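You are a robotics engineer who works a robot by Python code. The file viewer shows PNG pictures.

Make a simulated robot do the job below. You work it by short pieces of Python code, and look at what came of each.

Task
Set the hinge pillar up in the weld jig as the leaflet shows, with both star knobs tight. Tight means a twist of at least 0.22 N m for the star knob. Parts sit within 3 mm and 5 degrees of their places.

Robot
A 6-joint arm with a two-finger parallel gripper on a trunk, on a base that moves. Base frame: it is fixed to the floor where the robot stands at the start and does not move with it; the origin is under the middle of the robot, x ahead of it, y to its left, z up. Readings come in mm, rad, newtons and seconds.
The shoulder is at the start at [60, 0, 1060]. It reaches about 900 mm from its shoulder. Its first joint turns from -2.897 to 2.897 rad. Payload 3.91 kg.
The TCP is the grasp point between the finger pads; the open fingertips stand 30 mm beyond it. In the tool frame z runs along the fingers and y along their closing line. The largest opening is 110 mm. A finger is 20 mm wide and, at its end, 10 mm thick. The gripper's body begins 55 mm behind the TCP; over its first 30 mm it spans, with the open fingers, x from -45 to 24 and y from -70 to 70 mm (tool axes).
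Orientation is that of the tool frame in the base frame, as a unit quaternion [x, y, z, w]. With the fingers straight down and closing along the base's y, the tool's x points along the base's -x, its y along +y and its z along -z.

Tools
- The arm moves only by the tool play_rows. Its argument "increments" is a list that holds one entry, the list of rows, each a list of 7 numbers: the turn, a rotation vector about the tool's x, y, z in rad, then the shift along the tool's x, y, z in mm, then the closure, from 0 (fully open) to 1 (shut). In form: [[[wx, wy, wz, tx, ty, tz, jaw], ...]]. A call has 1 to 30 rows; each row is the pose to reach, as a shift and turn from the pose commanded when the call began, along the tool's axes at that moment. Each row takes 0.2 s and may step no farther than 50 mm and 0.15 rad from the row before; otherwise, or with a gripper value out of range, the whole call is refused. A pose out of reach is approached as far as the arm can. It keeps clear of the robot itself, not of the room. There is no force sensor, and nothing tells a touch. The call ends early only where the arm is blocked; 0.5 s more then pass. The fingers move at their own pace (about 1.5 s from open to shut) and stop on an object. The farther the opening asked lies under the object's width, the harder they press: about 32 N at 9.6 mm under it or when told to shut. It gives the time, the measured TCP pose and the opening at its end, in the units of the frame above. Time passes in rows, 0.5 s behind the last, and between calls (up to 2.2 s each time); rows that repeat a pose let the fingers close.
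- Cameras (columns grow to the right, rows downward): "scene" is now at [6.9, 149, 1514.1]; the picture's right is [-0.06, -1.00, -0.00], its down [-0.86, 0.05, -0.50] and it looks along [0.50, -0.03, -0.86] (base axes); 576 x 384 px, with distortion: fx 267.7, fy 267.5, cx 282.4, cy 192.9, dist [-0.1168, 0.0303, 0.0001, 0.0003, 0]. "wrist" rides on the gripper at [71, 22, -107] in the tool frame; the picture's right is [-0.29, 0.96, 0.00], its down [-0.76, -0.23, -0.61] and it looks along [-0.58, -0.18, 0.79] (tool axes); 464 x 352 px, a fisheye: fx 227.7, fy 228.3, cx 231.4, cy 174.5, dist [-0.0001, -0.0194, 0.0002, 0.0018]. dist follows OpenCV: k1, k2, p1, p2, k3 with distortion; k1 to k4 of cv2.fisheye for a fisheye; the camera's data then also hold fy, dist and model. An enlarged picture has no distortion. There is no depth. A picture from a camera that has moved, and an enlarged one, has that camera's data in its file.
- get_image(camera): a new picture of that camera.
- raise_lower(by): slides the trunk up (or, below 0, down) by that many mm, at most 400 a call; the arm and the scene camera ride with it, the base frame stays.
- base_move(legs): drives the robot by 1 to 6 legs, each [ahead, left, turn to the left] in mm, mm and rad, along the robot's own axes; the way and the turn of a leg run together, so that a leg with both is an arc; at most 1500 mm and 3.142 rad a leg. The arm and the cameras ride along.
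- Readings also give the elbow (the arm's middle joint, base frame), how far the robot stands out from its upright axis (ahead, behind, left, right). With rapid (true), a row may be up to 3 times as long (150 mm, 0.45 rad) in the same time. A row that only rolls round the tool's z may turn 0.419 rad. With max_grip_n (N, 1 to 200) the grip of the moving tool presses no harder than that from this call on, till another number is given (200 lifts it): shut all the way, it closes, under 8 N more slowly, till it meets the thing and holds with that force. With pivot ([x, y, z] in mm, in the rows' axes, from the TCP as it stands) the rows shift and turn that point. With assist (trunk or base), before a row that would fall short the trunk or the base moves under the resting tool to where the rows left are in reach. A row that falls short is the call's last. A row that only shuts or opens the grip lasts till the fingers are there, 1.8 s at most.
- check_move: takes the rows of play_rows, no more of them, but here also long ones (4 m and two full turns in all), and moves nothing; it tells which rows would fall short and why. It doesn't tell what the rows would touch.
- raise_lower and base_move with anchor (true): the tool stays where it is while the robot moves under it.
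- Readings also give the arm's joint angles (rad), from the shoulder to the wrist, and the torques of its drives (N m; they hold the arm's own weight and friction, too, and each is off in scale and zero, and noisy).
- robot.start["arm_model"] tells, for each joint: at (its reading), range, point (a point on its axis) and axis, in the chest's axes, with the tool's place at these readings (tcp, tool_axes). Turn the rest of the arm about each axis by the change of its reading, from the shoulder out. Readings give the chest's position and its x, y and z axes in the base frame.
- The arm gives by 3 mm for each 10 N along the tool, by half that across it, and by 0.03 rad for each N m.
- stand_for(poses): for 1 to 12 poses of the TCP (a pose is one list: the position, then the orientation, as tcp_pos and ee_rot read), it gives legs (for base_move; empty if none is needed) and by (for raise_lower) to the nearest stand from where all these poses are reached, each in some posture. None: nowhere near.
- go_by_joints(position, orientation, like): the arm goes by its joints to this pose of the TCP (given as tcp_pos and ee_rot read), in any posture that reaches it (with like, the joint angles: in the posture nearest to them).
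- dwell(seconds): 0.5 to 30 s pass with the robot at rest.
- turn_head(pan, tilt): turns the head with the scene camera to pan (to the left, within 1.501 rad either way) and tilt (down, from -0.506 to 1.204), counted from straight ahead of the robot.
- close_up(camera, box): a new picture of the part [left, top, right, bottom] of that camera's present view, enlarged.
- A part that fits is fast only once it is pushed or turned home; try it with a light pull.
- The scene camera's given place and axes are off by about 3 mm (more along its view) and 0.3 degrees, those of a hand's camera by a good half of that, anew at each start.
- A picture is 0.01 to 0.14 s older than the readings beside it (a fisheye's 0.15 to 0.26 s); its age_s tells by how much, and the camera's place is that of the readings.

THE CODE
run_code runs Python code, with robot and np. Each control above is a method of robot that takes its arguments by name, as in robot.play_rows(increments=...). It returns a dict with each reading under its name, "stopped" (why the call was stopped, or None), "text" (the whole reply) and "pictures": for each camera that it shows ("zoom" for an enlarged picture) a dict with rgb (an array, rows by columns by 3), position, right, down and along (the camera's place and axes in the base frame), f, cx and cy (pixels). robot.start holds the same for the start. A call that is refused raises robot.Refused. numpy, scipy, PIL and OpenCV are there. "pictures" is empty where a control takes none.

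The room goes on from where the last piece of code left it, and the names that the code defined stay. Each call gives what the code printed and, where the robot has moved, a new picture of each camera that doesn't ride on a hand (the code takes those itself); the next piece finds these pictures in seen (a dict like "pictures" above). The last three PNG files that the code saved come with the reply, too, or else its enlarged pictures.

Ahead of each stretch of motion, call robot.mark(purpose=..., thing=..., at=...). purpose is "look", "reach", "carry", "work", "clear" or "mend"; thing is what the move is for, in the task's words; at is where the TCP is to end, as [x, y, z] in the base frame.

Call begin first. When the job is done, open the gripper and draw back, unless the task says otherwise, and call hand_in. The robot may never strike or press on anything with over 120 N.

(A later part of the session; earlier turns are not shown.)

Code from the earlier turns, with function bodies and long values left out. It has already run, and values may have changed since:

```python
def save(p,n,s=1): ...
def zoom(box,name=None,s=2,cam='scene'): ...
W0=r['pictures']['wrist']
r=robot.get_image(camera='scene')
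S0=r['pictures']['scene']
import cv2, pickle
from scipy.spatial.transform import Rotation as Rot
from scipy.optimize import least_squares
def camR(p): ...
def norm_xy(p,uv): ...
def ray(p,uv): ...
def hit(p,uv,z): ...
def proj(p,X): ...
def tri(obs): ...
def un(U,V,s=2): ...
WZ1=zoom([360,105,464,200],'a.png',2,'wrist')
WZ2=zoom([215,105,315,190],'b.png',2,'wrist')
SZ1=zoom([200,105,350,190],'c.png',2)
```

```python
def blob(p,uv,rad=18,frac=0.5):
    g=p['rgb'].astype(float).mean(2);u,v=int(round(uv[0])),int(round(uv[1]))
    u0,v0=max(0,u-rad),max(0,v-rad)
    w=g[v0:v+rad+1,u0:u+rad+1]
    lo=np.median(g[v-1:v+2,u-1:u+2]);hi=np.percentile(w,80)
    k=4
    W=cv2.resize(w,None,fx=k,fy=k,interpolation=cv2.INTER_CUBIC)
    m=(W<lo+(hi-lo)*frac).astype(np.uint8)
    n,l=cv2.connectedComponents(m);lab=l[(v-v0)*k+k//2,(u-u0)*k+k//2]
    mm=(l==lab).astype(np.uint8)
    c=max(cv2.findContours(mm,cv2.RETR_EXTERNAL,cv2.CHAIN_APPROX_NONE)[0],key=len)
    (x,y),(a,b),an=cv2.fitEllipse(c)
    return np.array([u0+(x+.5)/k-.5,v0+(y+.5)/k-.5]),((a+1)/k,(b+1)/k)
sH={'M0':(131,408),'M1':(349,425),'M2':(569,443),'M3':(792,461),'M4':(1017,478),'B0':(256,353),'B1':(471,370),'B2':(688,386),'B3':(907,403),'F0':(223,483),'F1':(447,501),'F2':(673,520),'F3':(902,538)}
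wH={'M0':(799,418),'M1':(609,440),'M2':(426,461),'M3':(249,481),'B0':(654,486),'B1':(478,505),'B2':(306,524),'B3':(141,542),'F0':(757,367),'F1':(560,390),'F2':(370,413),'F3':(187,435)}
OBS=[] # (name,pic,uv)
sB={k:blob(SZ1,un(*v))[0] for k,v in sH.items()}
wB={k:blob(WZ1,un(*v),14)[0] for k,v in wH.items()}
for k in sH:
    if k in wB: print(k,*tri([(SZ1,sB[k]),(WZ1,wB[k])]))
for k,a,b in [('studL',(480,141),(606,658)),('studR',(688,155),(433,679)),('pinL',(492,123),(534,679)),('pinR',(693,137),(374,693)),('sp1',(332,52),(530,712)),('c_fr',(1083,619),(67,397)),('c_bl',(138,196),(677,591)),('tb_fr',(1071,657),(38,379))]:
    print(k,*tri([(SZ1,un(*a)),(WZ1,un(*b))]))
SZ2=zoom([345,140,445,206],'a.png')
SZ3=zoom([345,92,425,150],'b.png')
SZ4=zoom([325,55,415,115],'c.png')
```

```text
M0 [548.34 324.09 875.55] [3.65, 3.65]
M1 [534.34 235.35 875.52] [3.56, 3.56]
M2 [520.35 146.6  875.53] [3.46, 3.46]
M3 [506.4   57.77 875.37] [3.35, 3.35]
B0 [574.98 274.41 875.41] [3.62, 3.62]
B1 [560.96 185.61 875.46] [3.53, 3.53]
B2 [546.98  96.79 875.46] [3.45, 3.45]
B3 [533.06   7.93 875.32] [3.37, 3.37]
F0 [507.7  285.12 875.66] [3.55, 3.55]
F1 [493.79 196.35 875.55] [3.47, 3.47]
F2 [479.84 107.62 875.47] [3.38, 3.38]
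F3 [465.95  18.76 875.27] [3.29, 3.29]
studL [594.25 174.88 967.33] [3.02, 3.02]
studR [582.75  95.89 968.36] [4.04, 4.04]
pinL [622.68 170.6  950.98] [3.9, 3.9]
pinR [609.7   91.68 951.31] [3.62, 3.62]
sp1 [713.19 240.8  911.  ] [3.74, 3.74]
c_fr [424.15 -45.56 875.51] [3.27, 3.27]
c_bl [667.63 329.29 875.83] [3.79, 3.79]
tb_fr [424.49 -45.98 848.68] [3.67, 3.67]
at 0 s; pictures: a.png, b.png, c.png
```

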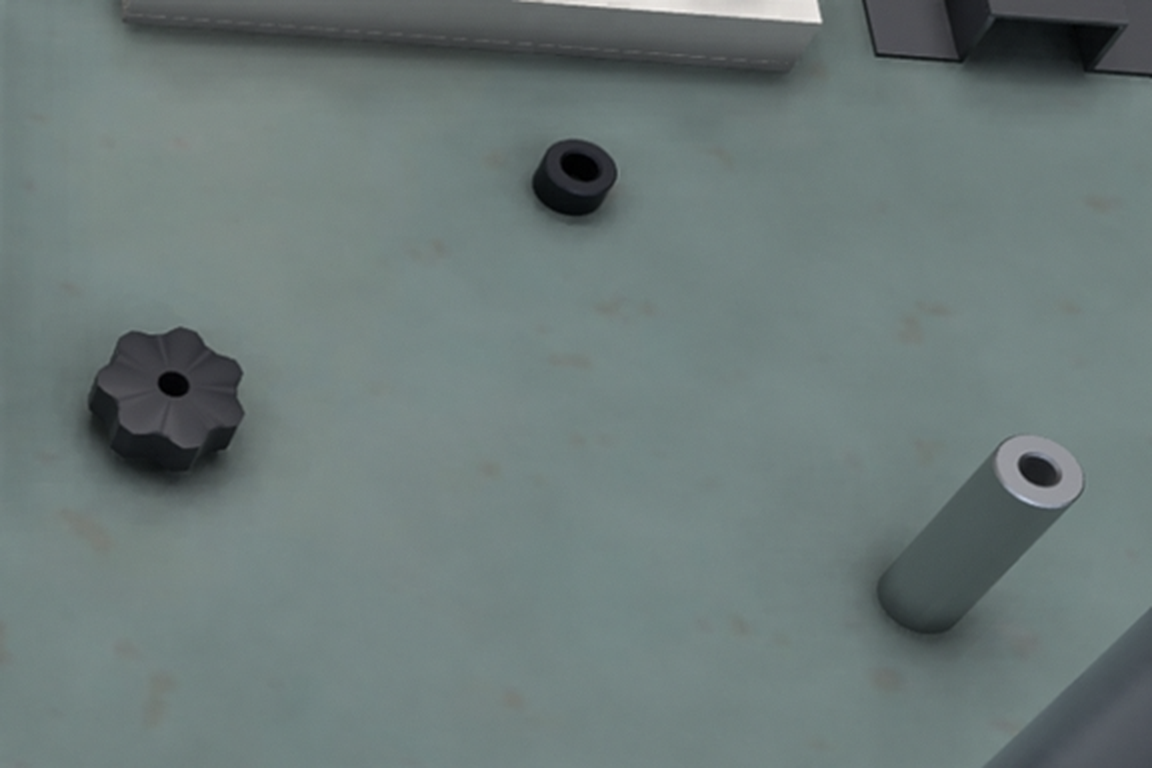

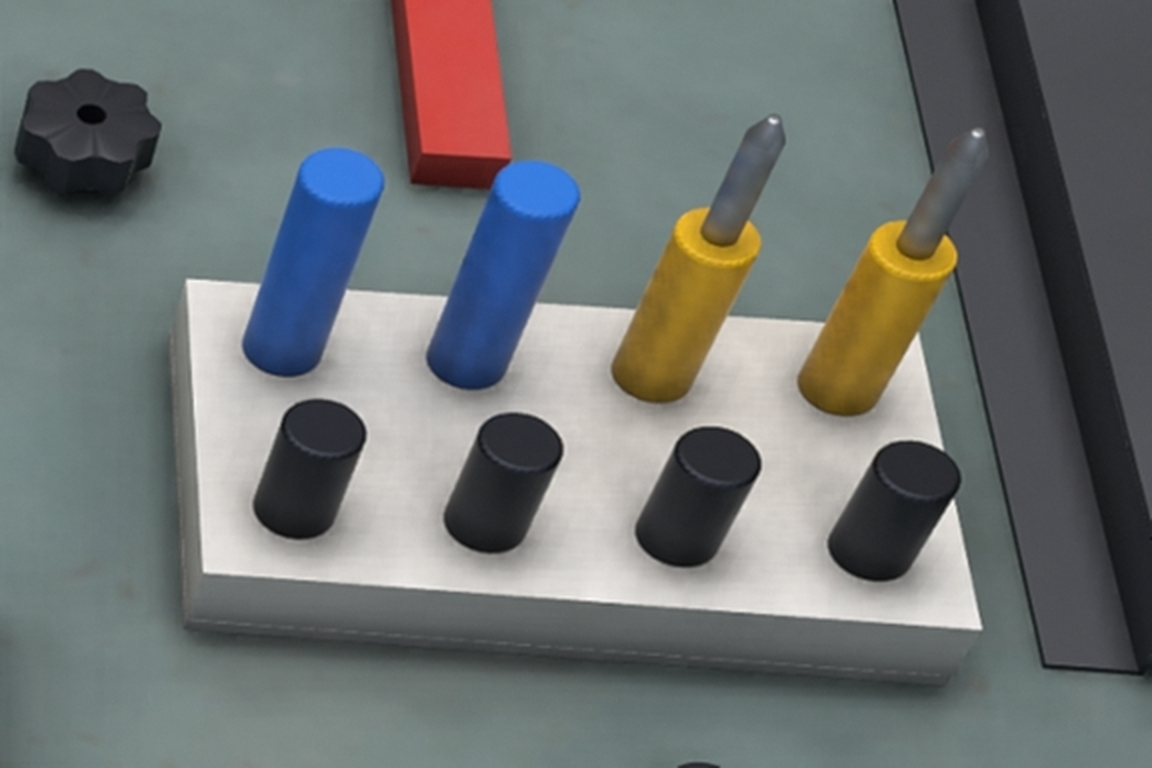

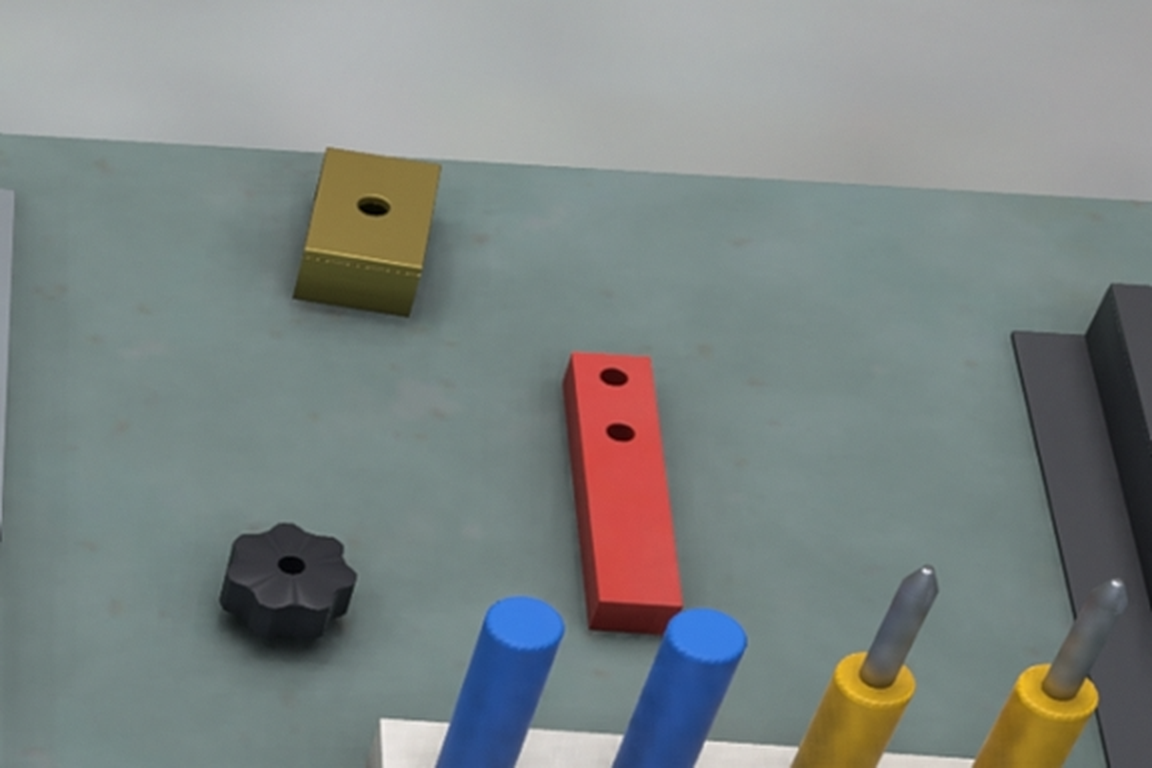

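```python
SZ5=zoom([275,52,345,130],'a.png')
SZ6=zoom([385,70,465,152],'b.png')
SZ7=zoom([140,112,215,172],'c.png')
for k,uv in [('tFL',(203,470)),('tFm',(1040,545)),('tBR',(1072,181)),('tBL',(393,145)),('tR',(1152,432))]:
    print(k,hit(S0,un(*uv,2.5),850))
print('wrist FR corner',hit(W0,un(510,276,3),850))
for k,uv in [('legL',(463,643)),('legR',(950,615)),('baseF',(625,860))]:
    print(k,hit(S0,un(*uv,2.5),0))
print('sp2',tri([(SZ2,un(1039,470)),(WZ2,un(289,413))]))
print('bush',tri([(SZ2,un(580,166)),(WZ2,un(628,733))]))
for p in (SZ5,SZ6,SZ7): print(p['rgb'].shape)
```

```text
tFL [447.88 751.2  850.  ]
tFm [ 292.82 -241.08  850.  ]
tBR [ 949.85 -521.35  850.  ]
tBL [1115.7   641.99  850.  ]
tR [ 437.47 -440.93  850.  ]
wrist FR corner [ 272.21 -419.62  850.  ]
legL [487.72 694.68   0.  ]
legR [ 492.05 -460.45    0.  ]
baseF [ 13.94 315.04   0.  ]
sp2 (array([ 379.35, -303.32,  909.27]), [3.0, 3.0])
bush (array([ 522.24, -246.7 ,  857.72]), [3.19, 3.19])
(384, 576, 3)
(384, 576, 3)
(384, 576, 3)
at 0 s; pictures: a.png, b.png, c.png
```

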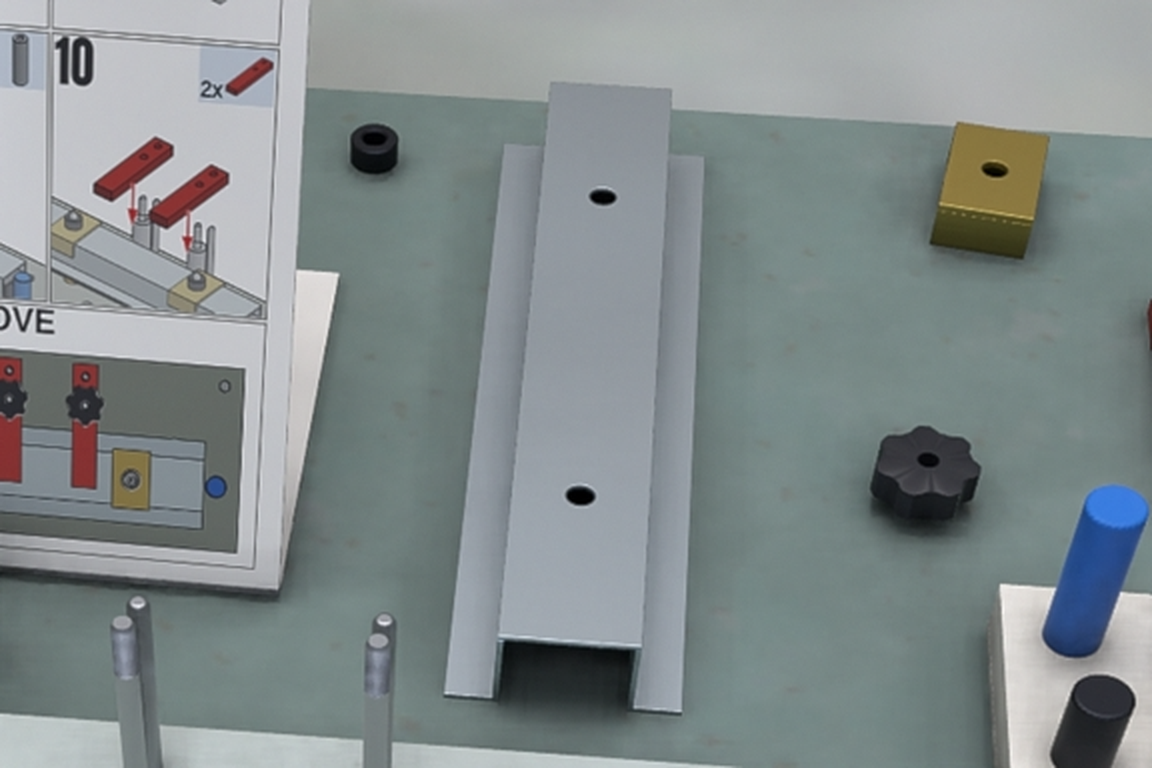

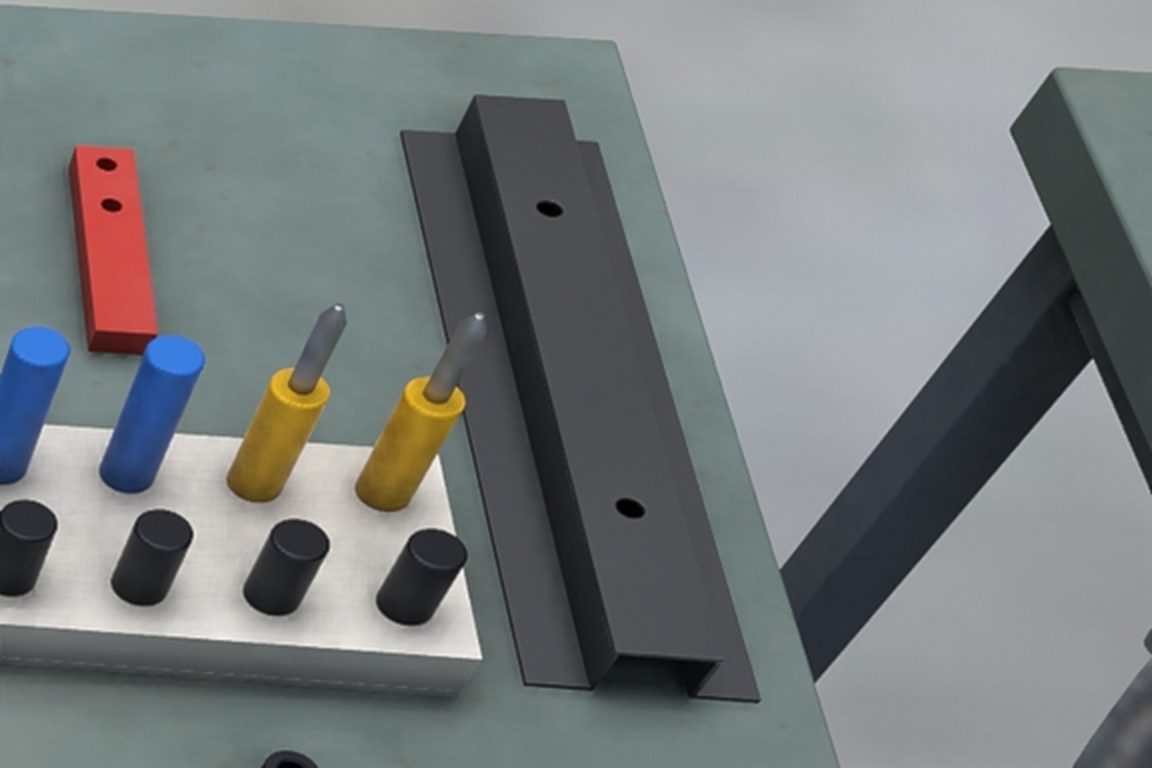

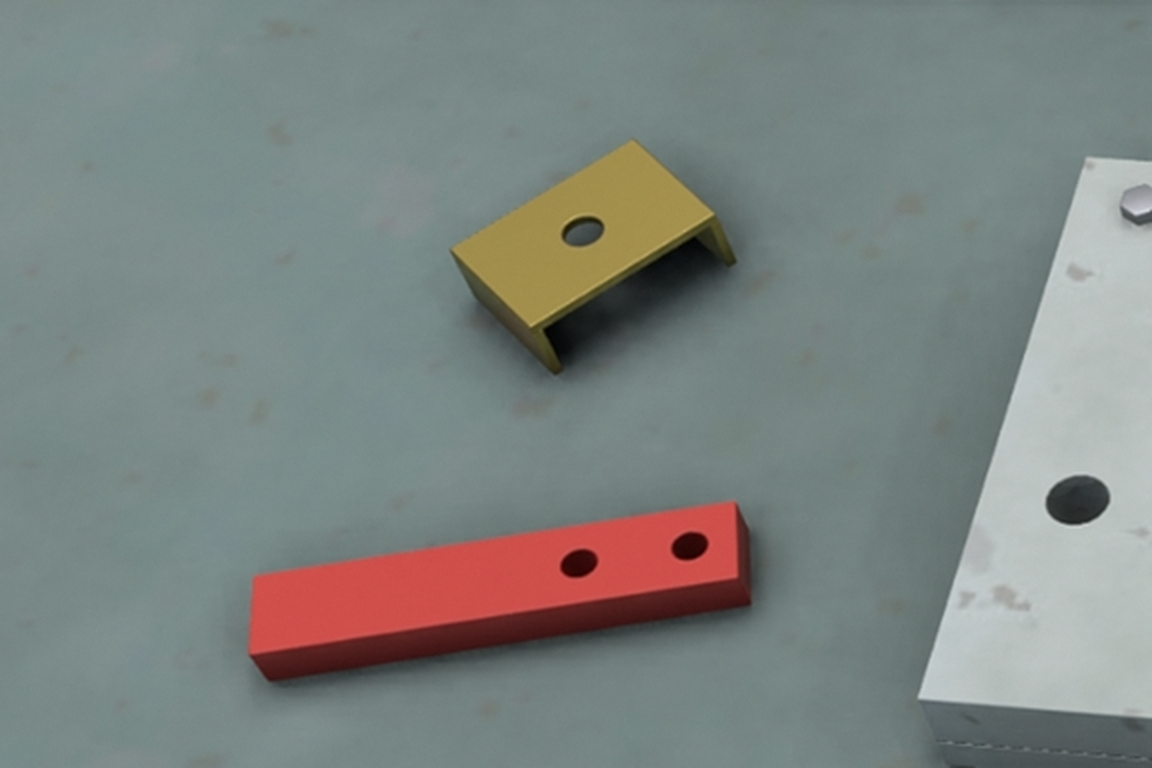

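```python
f=lambda z:np.linalg.norm(hit(SZ1,sB['M0'],z)-hit(SZ1,sB['M4'],z))
zp=least_squares(lambda z:f(z[0])-360,[875]).x[0];print('plate z for pitch 90',zp)
for k in sB: print(k,hit(SZ1,sB[k],zp))
def vert(p,bot,top,z):
    B=hit(p,un(*bot),z);o,d=ray(p,un(*top))
    t=((B-o)[:2]@d[:2])/(d[:2]@d[:2]);T=o+t*d
    return B,T
def vert2(p,top,bot,z):
    B=hit(p,un(*top),z);o,d=ray(p,un(*bot))
    t=((B-o)[:2]@d[:2])/(d[:2]@d[:2]);T=o+t*d
    return B,T
print('plate corner',*vert2(SZ1,(1083,619),(1071,657),zp))
zt=vert2(SZ1,(1083,619),(1071,657),zp)[1][2]
print('rack',*vert(SZ3,(948,684),(982,629),zt),*vert(SZ3,(185,629),(204,572),zt))
zr=vert(SZ3,(948,684),(982,629),zt)[1][2]
for n,b,t in [('blk0',(294,507),(323,428)),('blk1',(486,521),(521,442)),('blk2',(679,534),(718,456)),('blk3',(871,548),(917,470)),('blu0',(283,347),(342,176)),('blu1',(467,360),(537,189)),('yel0',(653,373),(718,237)),('yel0tip',(653,373),(774,120)),('yel1',(839,386),(913,250)),('yel1tip',(839,386),(978,133))]:
    print(n,*vert(SZ3,b,t,zr))
print('dia blk',np.linalg.norm(hit(SZ3,un(280,428),zr+30)-hit(SZ3,un(366,428),zr+30)))
print('light',*vert(SZ5,(495,697),(498,636),zt+2),*vert(SZ5,(635,709),(642,646),zt+2))
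print('light flanges',[hit(SZ5,un(*u),zt+2) for u in [(444,695),(683,712),(505,144),(704,157)]])
print('dark',*vert(SZ6,(592,687),(616,655),zt+2),*vert(SZ6,(692,694),(722,660),zt+2))
print('dark flanges',[hit(SZ6,un(*u),zt+2) for u in [(525,683),(759,699),(401,130),(599,142)]])
print('br L',*vert(SZ7,(556,375),(532,327),zt),*vert(SZ7,(736,262),(716,213),zt))
print('br R',*vert(SZ4,(293,298),(305,249),zt),*vert(SZ4,(410,317),(423,267),zt))
print('red L',*vert(SZ7,(270,681),(249,655),zt),*vert(SZ7,(751,603),(739,577),zt))
print('sp2',*vert(SZ2,(920,597),(1039,470),zt))
print('sp1',*vert(SZ1,(350,160),(332,52),zt))
print('bush',*vert(SZ2,(569,185),(580,166),zt),*vert(SZ5,(374,158),(374,138),zt))
print('studs',*vert(SZ1,(494,305),(480,141),zp),*vert(SZ1,(684,319),(688,155),zp))
```

```text
plate z for pitch 90 872.6184144339506
M0 [546.05 324.49 872.62]
M1 [532.13 235.65 872.62]
M2 [518.25 146.78 872.62]
M3 [504.3   57.83 872.62]
M4 [490.45 -31.19 872.62]
B0 [572.63 274.79 872.62]
B1 [558.77 185.91 872.62]
B2 [544.88  96.99 872.62]
B3 [530.93   8.04 872.62]
F0 [505.56 285.44 872.62]
F1 [491.66 196.52 872.62]
F2 [477.74 107.64 872.62]
F3 [463.81  18.64 872.62]
plate corner [422.13 -46.   872.62] [421.94 -46.41 845.84]
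rack [ 560.36 -326.74  845.84] [ 560.69 -326.36  866.92] [ 590.68 -128.55  845.84] [ 590.8  -128.3   867.69]
blk0 [ 612.95 -157.13  866.92] [ 613.03 -156.96  895.5 ]
blk1 [ 605.14 -206.94  866.92] [ 605.2  -206.82  895.57]
blk2 [ 597.71 -256.82  866.92] [ 597.94 -256.47  895.12]
blk3 [ 589.98 -306.06  866.92] [ 590.08 -305.94  895.31]
blu0 [ 671.9  -166.74  866.92] [ 672.02 -166.47  925.65]
blu1 [ 664.14 -216.13  866.92] [ 664.32 -215.81  925.7 ]
yel0 [ 656.4  -265.78  866.92] [ 656.53 -265.58  914.3 ]
yel0tip [ 656.4  -265.78  866.92] [ 656.62 -265.43  951.74]
yel1 [ 648.7  -315.16  866.92] [ 648.87 -314.93  914.34]
yel1tip [ 648.7  -315.16  866.92] [ 648.84 -314.97  951.93]
dia blk 22.19230546345166
light [671.88  43.97 847.84] [672.01  44.79 877.64] [662.96  -6.97 847.84] [663.18  -6.03 878.57]
light flanges [array([673.95,  62.71, 847.84]), array([660.47, -24.43, 847.84]), array([1001.93,    8.68,  847.84]), array([987.93, -76.97, 847.84])]
dark [ 560.4  -377.98  847.84] [ 560.3  -378.08  865.98] [ 554.81 -415.09  847.84] [ 554.22 -415.66  867.65]
dark flanges [array([ 563.82, -352.92,  847.84]), array([ 550.93, -439.81,  847.84]), array([ 892.78, -404.78,  847.84]), array([ 879.3 , -492.55,  847.84])]
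br L [619.69 475.66 845.84] [619.81 475.43 864.53] [658.39 432.04 845.84] [658.52 431.76 864.56]
br R [ 926.57 -165.33  845.84] [ 926.56 -165.37  864.43] [ 914.23 -203.39  845.84] [ 914.35 -203.08  864.74]
red L [520.44 533.   845.84] [520.19 533.33 857.2 ] [538.7  413.58 845.84] [538.78 413.42 856.53]
sp2 [ 376.22 -303.2   845.84] [ 376.34 -303.1   908.47]
sp1 [710.5  241.25 845.84] [710.48 241.42 908.46]
bush [ 520.6  -247.2   845.84] [ 520.64 -247.15  854.59] [998.25  66.32 845.84] [998.26  66.53 855.24]
studs [593.62 175.54 872.62] [593.63 175.4  963.83] [581.36  95.99 872.62] [581.4   96.41 964.13]
at 0 s; pictures: none, as the robot has not moved
```

```python
for z in (820,860,894):
    print(z,[hit(S0,un(*u,2.5),z) for u in [(780,780),(880,886),(675,700),(800,665),(890,665),(672,900),(1015,940)]])
print('leaflet',[hit(S0,un(*u,2.5),846) for u in [(419,262),(698,277),(713,197)]])
LZ=zoom([150,5,295,115])
pl=[hit(LZ,un(*u),848) for u in [(248,683),(953,743),(993,533)]];print(pl)
# top corners: assume the same lateral place along the sheet's bottom edge
e=(pl[0]-pl[1]);e/=np.linalg.norm(e)
for u,b in [((153,58),pl[0]),((988,109),pl[1])]:
    o,d=ray(LZ,un(*u));t=((b-o)@e)/(d@e);print('top',o+t*d)
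q=[0,1,0,0]
for P in [[998,66,880],[948,-193,880],[831,-7,890],[722,-422,885],[655,468,885],[376,-303,910]]:
    print(P,robot.stand_for(poses=[P+q])['text'])
zoom([240,250,420,384],'a.png')
zoom([270,20,460,84],'b.png',2,'wrist')
```

```text
820 [array([ 73.54,  74.05, 820.  ]), array([-26.9 ,  -8.82, 820.  ]), array([157.23, 173.12, 820.  ]), array([185.89,  41.37, 820.  ]), array([179.35, -53.6 , 820.  ]), array([-25.69, 182.64, 820.  ]), array([ -82.82, -125.37,  820.  ])]
860 [array([ 69.7 ,  78.37, 860.  ]), array([-24.95,   0.27, 860.  ]), array([148.56, 171.73, 860.  ]), array([175.58,  47.58, 860.  ]), array([169.41, -41.92, 860.  ]), array([-23.82, 180.71, 860.  ]), array([ -77.65, -109.55,  860.  ])]
894 [array([ 66.43,  82.04, 894.  ]), array([-23.29,   8.  , 894.  ]), array([141.2 , 170.55, 894.  ]), array([166.81,  52.85, 894.  ]), array([160.97, -32.  , 894.  ]), array([-22.22, 179.06, 894.  ]), array([-73.26, -96.11, 894.  ])]
leaflet [array([803.12, 535.72, 846.  ]), array([737.8, 120.7, 846. ]), array([920.75,  88.04, 846.  ])]
[array([806.39, 534.66, 848.  ]), array([733.08, 121.6 , 848.  ]), array([919.25,  87.16, 848.  ])]
top [ 956.32  508.05 1107.43]
top [ 890.54   93.65 1104.02]
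[998, 66, 880] legs: [[375.0, 75.0, 0.0]]
by: -200.0
[948, -193, 880] legs: [[375.0, 0.0, 0.0]]
by: -200.0
[831, -7, 890] legs: [[300.0, 0.0, 0.0]]
by: -200.0
[722, -422, 885] legs: [[375.0, 0.0, 0.0]]
by: -200.0
[655, 468, 885] legs: [[150.0, 225.0, 0.0]]
by: 0.0
[376, -303, 910] legs: []
by: 0.0
at 0 s; pictures: scene, a.png, b.png
```

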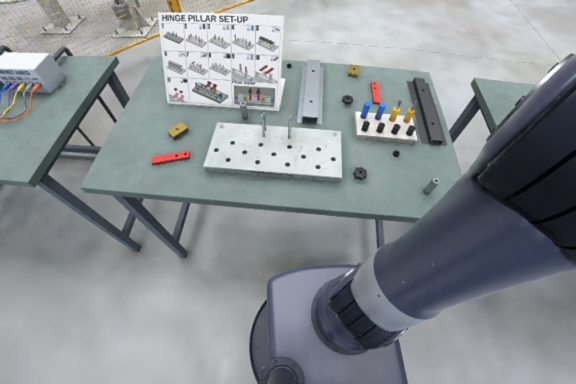

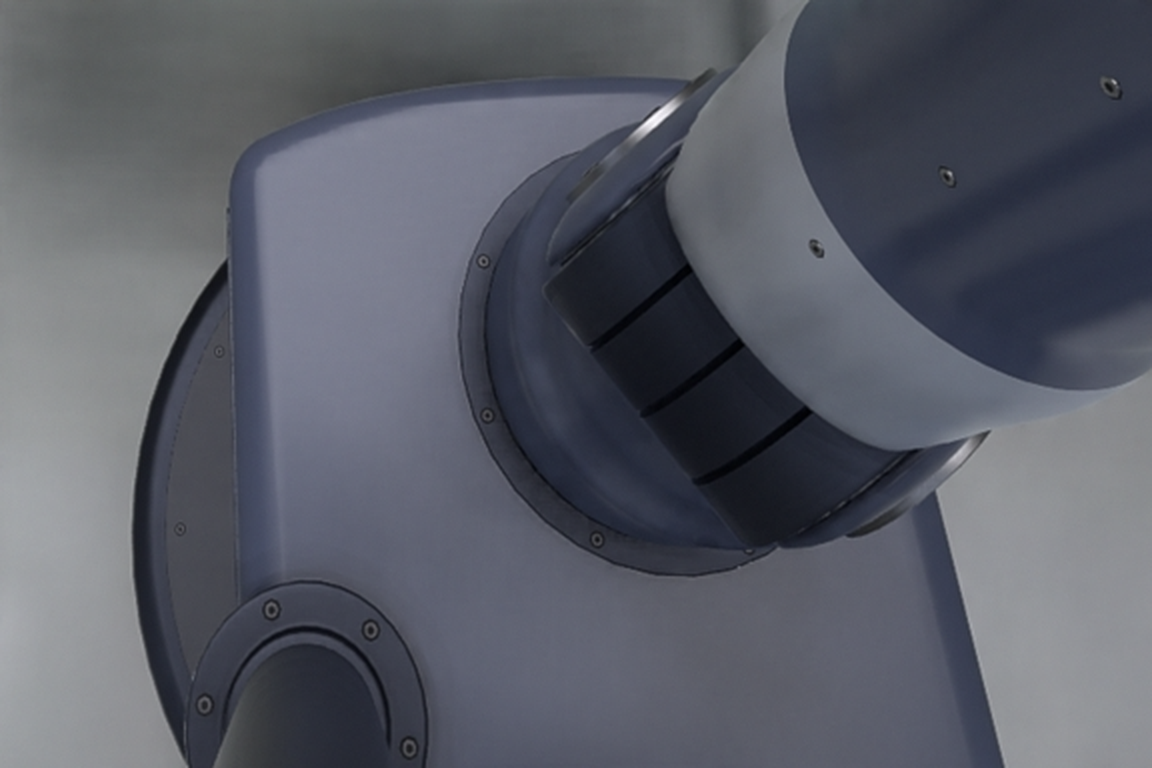

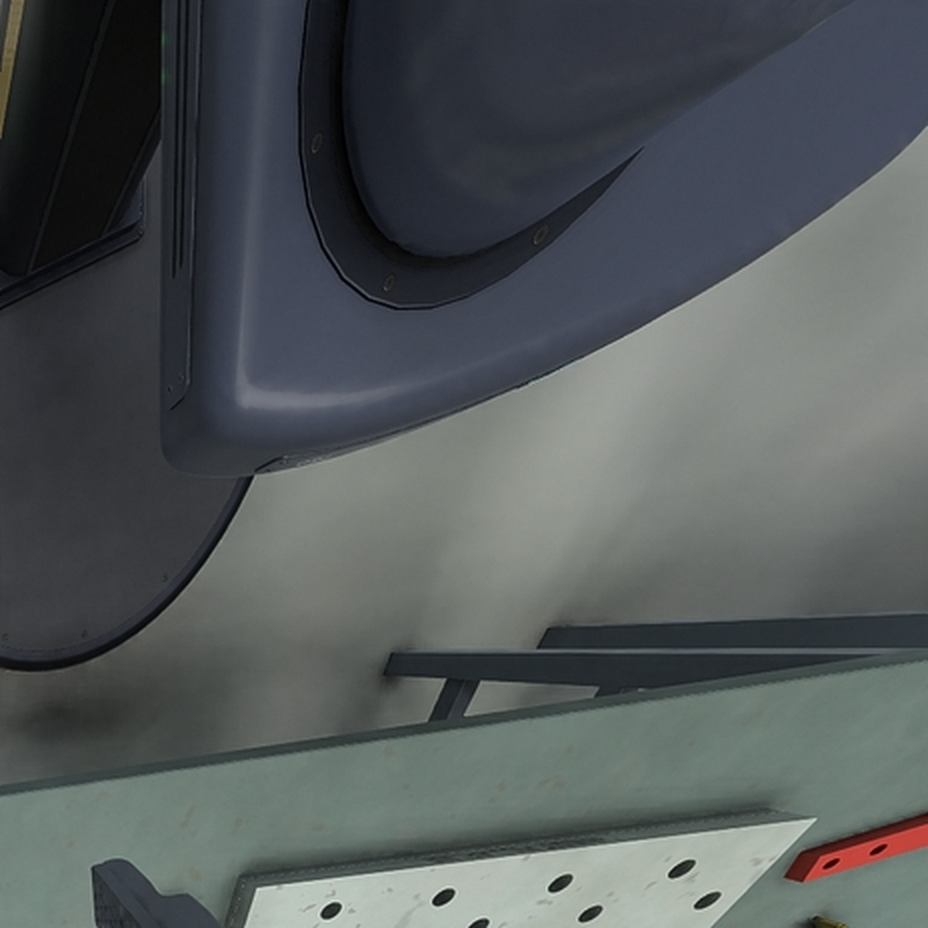

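```python
RZ=zoom([230,0,400,70],'b.png',2,'wrist')
RZ2=zoom([270,20,460,84],None,2,'wrist')
RS=zoom([240,250,420,384])
print({k:v for k,v in RZ.items() if k!='rgb'})
# ring screws in scene picture
for z in (840,860,880,900):
    P=np.array([hit(RS,un(*u),z) for u in [(484,261),(487,415),(597,540)]])
    s=least_squares(lambda c:np.linalg.norm(P[:,:2]-c[:2],axis=1)-c[2],[60,0,80]).x
    Q=np.array([hit(RZ2,un(*u),z) for u in [(317,143),(390,283),(540,235)]])
    s2=least_squares(lambda c:np.linalg.norm(Q[:,:2]-c[:2],axis=1)-c[2],[60,0,80]).x
    print(z,s,s2)
save(W0['rgb'][:90,150:420],'a.png',5)
```

```text
{'position': array([ 192.7, -275.2, 1257.2]), 'right': array([0.29, 0.96, 0.  ]), 'down': array([ 0.76, -0.23,  0.61]), 'along': array([ 0.58, -0.18, -0.79]), 'f': 346.0, 'cx': 2.5, 'cy': 555.3, 'age_s': 0.16}
840 [60.13 -9.51 82.52] [43.11 40.23 87.55]
860 [58.55 -4.81 80.07] [50.28 25.11 83.35]
880 [56.97 -0.1  77.62] [57.45  9.98 79.16]
900 [55.39  4.6  75.18] [64.63 -5.14 74.96]
at 0 s; pictures: b.png, a.png
```

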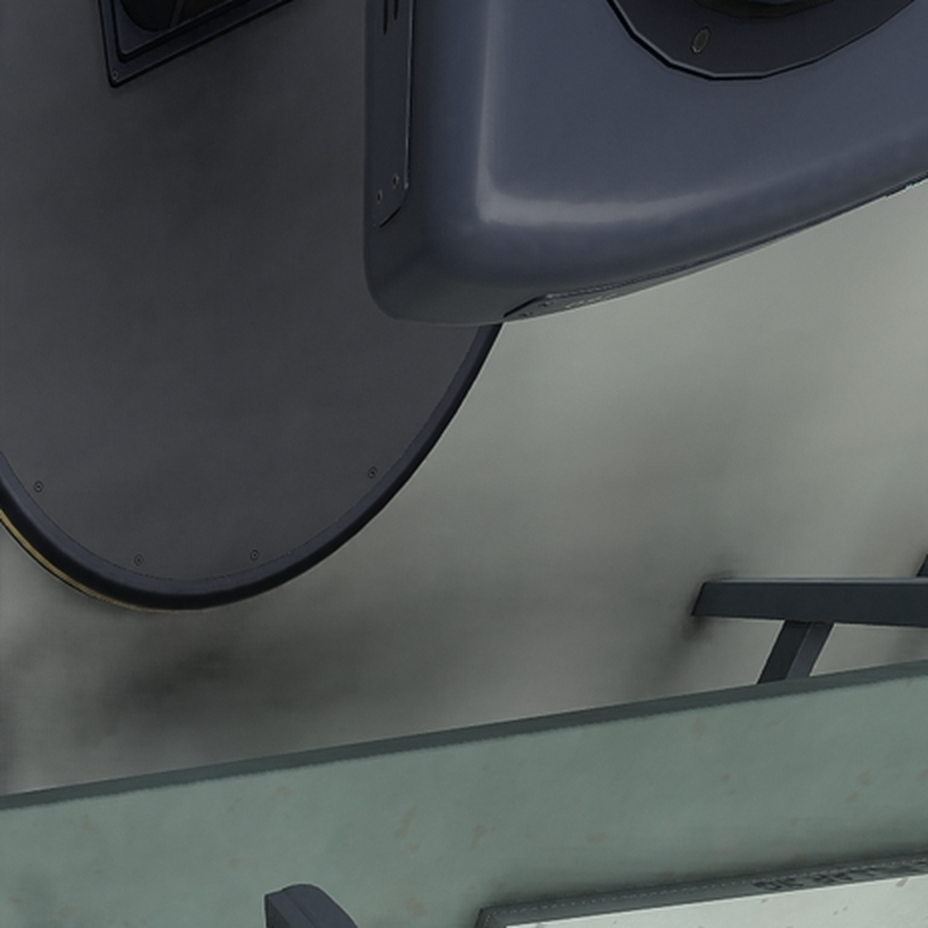

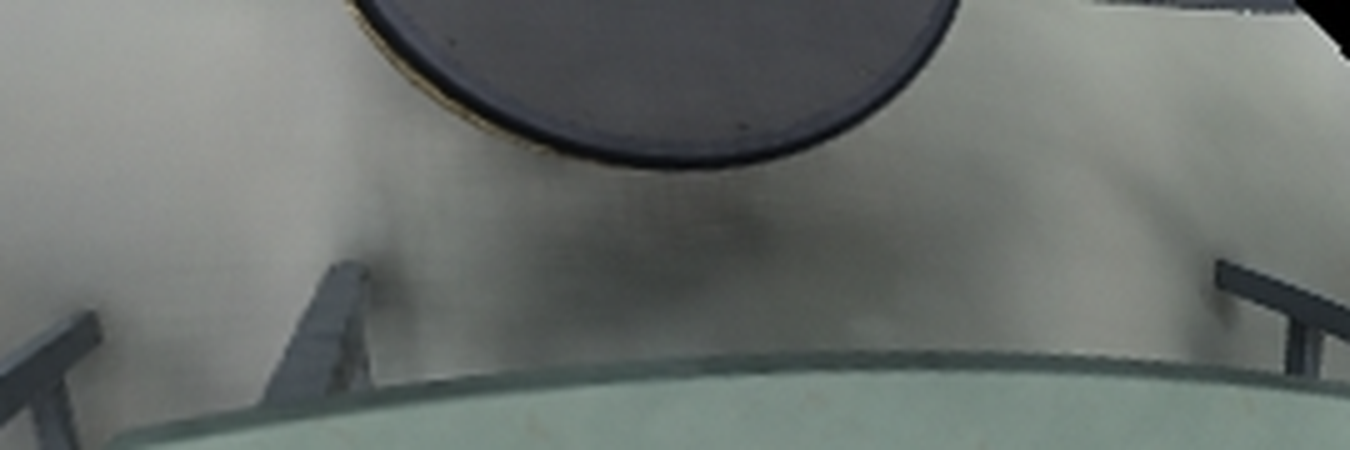

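```python
print('corner',*vert2(RZ,(452,235),(380,312),885))
for u in [(430,100),(600,290),(800,232),(925,185)]: print(hit(RZ,un(*u),885))
for zz in (200,250,300):
    P=np.array([hit(RZ,un(*u),zz) for u in [(38,486),(138,560),(254,555),(373,472)]])
    print(zz,least_squares(lambda c:np.linalg.norm(P[:,:2]-c[:2],axis=1)-c[2],[0,0,280]).x,hit(RZ,un(112,85),zz))
print('legR foot',hit(W0,un(657,160,3),0), 'legL',hit(W0,un(1183,165,3),0))
AM=robot.start['arm_model']
def fk(q):
    R=np.eye(3);t=np.zeros(3);pts=[]
    for i in range(7):
        a=np.array(AM['axis'][i]);p=np.array(AM['point'][i])
        pts.append(R@p+t)
        if np.linalg.norm(a)<.5: continue
        Ri=Rot.from_rotvec(a/np.linalg.norm(a)*(q[i]-AM['at'][i])).as_matrix()
        t=R@(p-Ri@p)+t;R=R@Ri
    return R@np.array(AM['tcp'])+t,R@np.array(AM['tool_axes']).T,np.array(pts)
print(fk(robot.start['joint angles']))
print(fk([0,0.5,0,0.035,0,1,0])[2])
```

```text
corner [ 147.14 -100.8   885.  ] [153.03 -99.47 824.44]
[ 115.55 -109.88  885.  ]
[175.77 -49.47 885.  ]
[181.16  13.5  885.  ]
[181.67  49.73 885.  ]
200 [-10.08  16.1  266.16] [-118.23  -80.29  200.  ]
250 [ -0.49   2.32 253.57] [-103.53  -89.51  250.  ]
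300 [  9.1  -11.46 240.98] [-88.82 -98.73 300.  ]
legR foot [ 318.94 -384.01    0.  ] legL [508.37 694.15   0.  ]
(array([ 263.74, -296.76,   89.42]), array([[-1.,  0., -0.],
       [-0.,  1.,  0.],
       [ 0.,  0., -1.]]), array([[  59.9 ,    0.1 , -165.5 ],
       [  59.9 ,    0.1 ,    0.2 ],
       [  70.14,  -14.76,  107.89],
       [  77.15,  -25.12,  364.08],
       [ 135.62, -110.17,  321.53],
       [ 264.  , -297.13,  294.42],
       [ 263.91, -297.  ,  224.42]]))
[[  59.9     0.1  -165.5 ]
 [  59.91    0.12    0.2 ]
 [ 112.27    0.16   96.02]
 [ 208.07    0.1   333.95]
 [ 288.68    0.16  411.18]
 [ 405.1     0.17  607.69]
 [ 475.06    0.16  610.21]]
at 0 s; pictures: none, as the robot has not moved
```

```python
FZ1=zoom([110,135,190,235],'a.png',2.5,'wrist')
FZ2=zoom([295,95,385,185],'b.png',2.5,'wrist')
def pose(r): return np.array(r['tcp_pos'],float),Rot.from_quat(r['ee_rot']).as_matrix()
P0,R0=pose(robot.start)
print('cam in tool',R0.T@(FZ1['position']-P0)); print(np.round(R0.T@camR(FZ1),4).tolist())
for p,sg in ((FZ1,-1),(FZ2,1)):
    for x in (10,-10):
        for z in (30,0):
            X=P0+R0@np.array([x,sg*55,z]); print(sg,x,z,(proj(p,X)[0]+.5)*2.5-.5)
r=robot.get_image(camera='wrist');print(r.keys())
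```

```text
cam in tool [  71.08   21.4  -109.04]
[[-0.2906, -0.7605, -0.5807], [0.9569, -0.2307, -0.1767], [0.0004, -0.607, 0.7947]]
-1 10 30 [695.73 155.92]
-1 10 0 [553.1 417.3]
-1 -10 30 [830.11 383.86]
-1 -10 0 [720.49 661.52]
1 10 30 [143.02 304.64]
1 10 0 [293.32 489.22]
1 -10 30 [165.64 562.27]
1 -10 0 [306.5  778.13]
dict_keys(['stopped', 'text', 'taken', 'pictures'])
at 0 s; pictures: a.png, b.png
```

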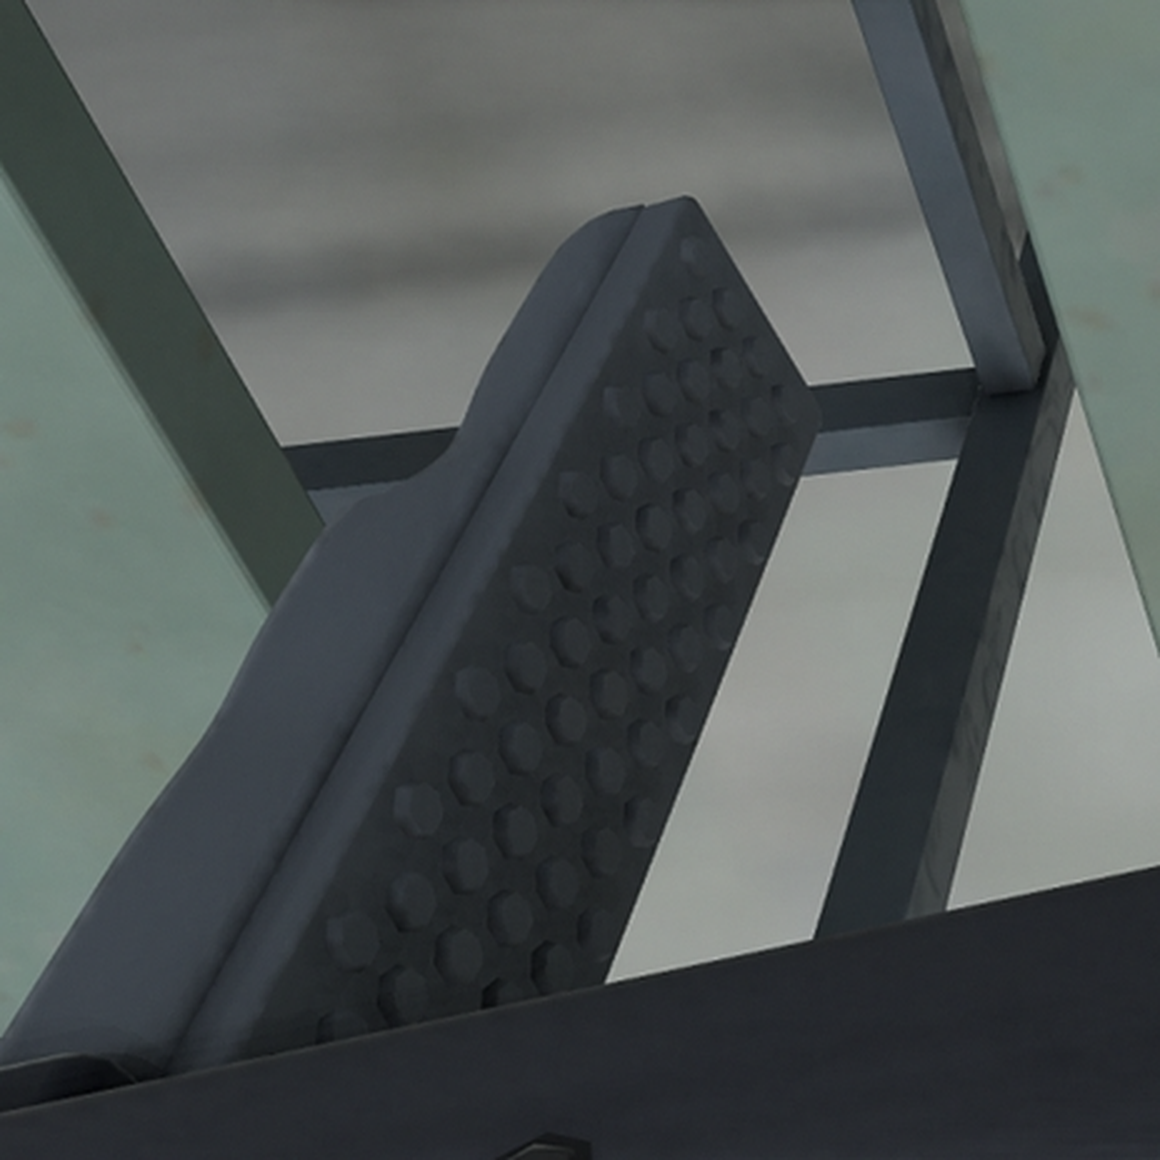

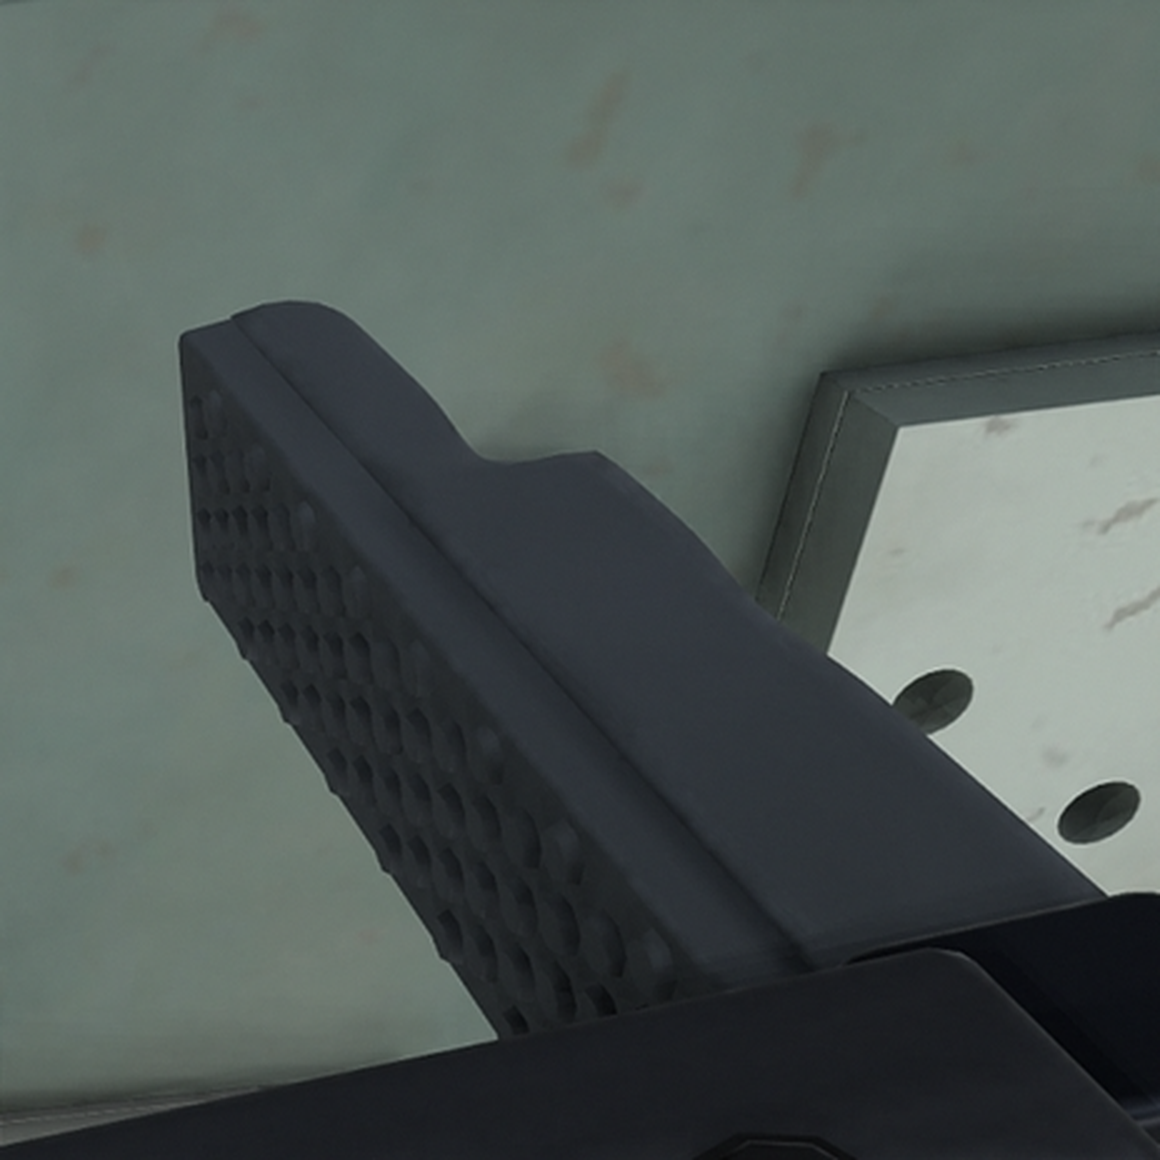

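```python
LOG=[]
def rd(r,show=True):
    global last
    last=r;LOG.append({k:v for k,v in r.items() if k not in('pictures','text')})
    if show:
        print('t',r['t'],'stop',r['stopped'],'tcp',r['tcp_pos'],r['ee_rot'],'gap',r['finger_gap'],'\n q',r['joint angles'],'tau',r['joint torques'],'chest',r['chest position'])
    return r
robot.mark(purpose='reach',thing='black rest pin',at=[613,-157,905])
r=rd(robot.raise_lower(by=85))
W1=robot.get_image(camera='wrist')['pictures']['wrist'];P,R=pose(r)
print('cam',W1['position'],R.T@(W1['position']-P),np.round(camR(W1),4).tolist())
r=rd(robot.base_move(legs=[[142,0,0]]));print(r['text'])
W2=robot.get_image(camera='wrist')['pictures']['wrist'];P,R=pose(r)
print('cam',W2['position'],R.T@(W2['position']-P),np.round(camR(W2),4).tolist())
save(W2,'a.png',2.5)
```

```text
t 1.6 stop None tcp [264.3, -297.2, 1233.9] [0.0, 1.0, 0.0, 0.001] gap 110.1 
 q [0.969, 0.166, 0.0, 1.515, 0.0, 1.461, -0.969] tau [1.05, -9.06, -0.04, -9.16, -0.13, 0.06, -0.19] chest [-0.0, 0.0, 1142.0]
cam [ 192.3 -274.9 1341.4] [  71.78   22.3  -107.64] [[0.2905, 0.7606, 0.5805], [0.9569, -0.2305, -0.1769], [-0.0008, 0.6069, -0.7948]]
t 3.2 stop None tcp [407.4, -298.2, 1235.7] [0.003, 1.0, 0.0, 0.001] gap 110.1 
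 q [0.969, 0.162, 0.0, 1.517, 0.0, 1.461, -0.969] tau [0.9, -8.4, -0.15, -8.99, -0.13, -0.04, -0.19] chest [145.2, -1.1, 1142.8]
t: 3.2
tcp_pos: [407.4, -298.2, 1235.7]
ee_rot: [0.003, 1.0, 0.0, 0.001]
finger_gap: 110.1
joint angles: [0.969, 0.162, 0.0, 1.517, 0.0, 1.461, -0.969]
joint torques: [0.9, -8.4, -0.15, -8.99, -0.13, -0.04, -0.19]
elbow: [222.9, -27.2, 1505.7]
trunk travel left (down, up): [-582.0, 8.0]
robot x, y, heading: [141.2, -1.1, -0.004]
stands out: [318.0, 296.0, 296.0, 367.0]
chest position: [145.2, -1.1, 1142.8]
chest axes: [[1.0, -0.0058, -0.0002], [0.0058, 1.0, 0.0001], [0.0002, -0.0001, 1.0]]
head pan, tilt: [-0.056, 1.042]
cam [ 335.6 -276.3 1341.9] [  71.72   21.47 -106.34] [[0.2968, 0.7583, 0.5805], [0.9549, -0.2348, -0.1815], [-0.0013, 0.6082, -0.7938]]
at 3 s; pictures: scene, a.png
```

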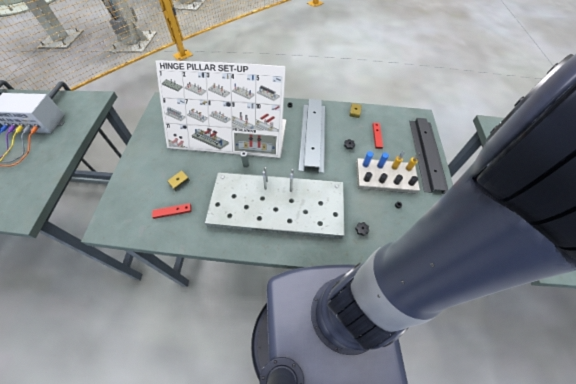

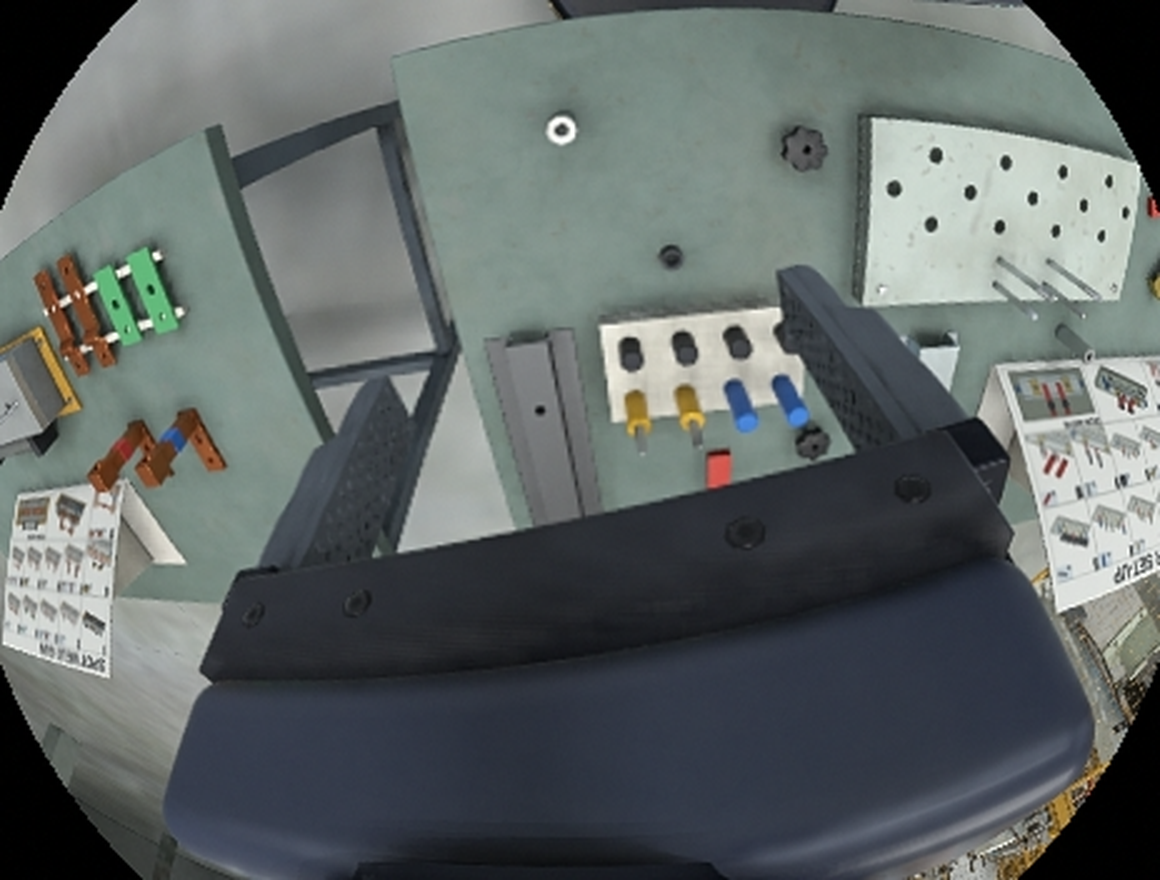

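```python
def base_pic(cam): return robot.get_image(camera=cam)['pictures'][cam]
def look(cam,X,half,name=None,s=2,bp=None):
    bp=bp or base_pic(cam)
    uv=proj(bp,X).mean(0);H,W=bp['rgb'].shape[:2]
    hx=half*(1.5 if cam=='scene' else 1)
    b=[max(0,uv[0]-hx),max(0,uv[1]-half),min(W,uv[0]+hx),min(H,uv[1]+half)]
    return zoom([int(round(x)) for x in b],name,s,cam)
S2=base_pic('scene');print(S2['position'],np.round(camR(S2),4).tolist())
WA=look('wrist',[520,147,873],62,'a.png',bp=W2)
WB=look('wrist',[630,-240,890],55,'b.png',bp=W2)
SA=look('scene',[540,147,873],50,'c.png',bp=S2)
print(WA['position'],WB['position'],W2['position'])
```

```text
[ 153.1  148.7 1596.3] [[-0.0617, -0.862, 0.5032], [-0.9981, 0.0533, -0.031], [-0.0001, -0.5042, -0.8636]]
[ 335.6 -276.3 1341.9] [ 335.6 -276.3 1341.9] [ 335.6 -276.3 1341.9]
at 3 s; pictures: a.png, b.png, c.png
```

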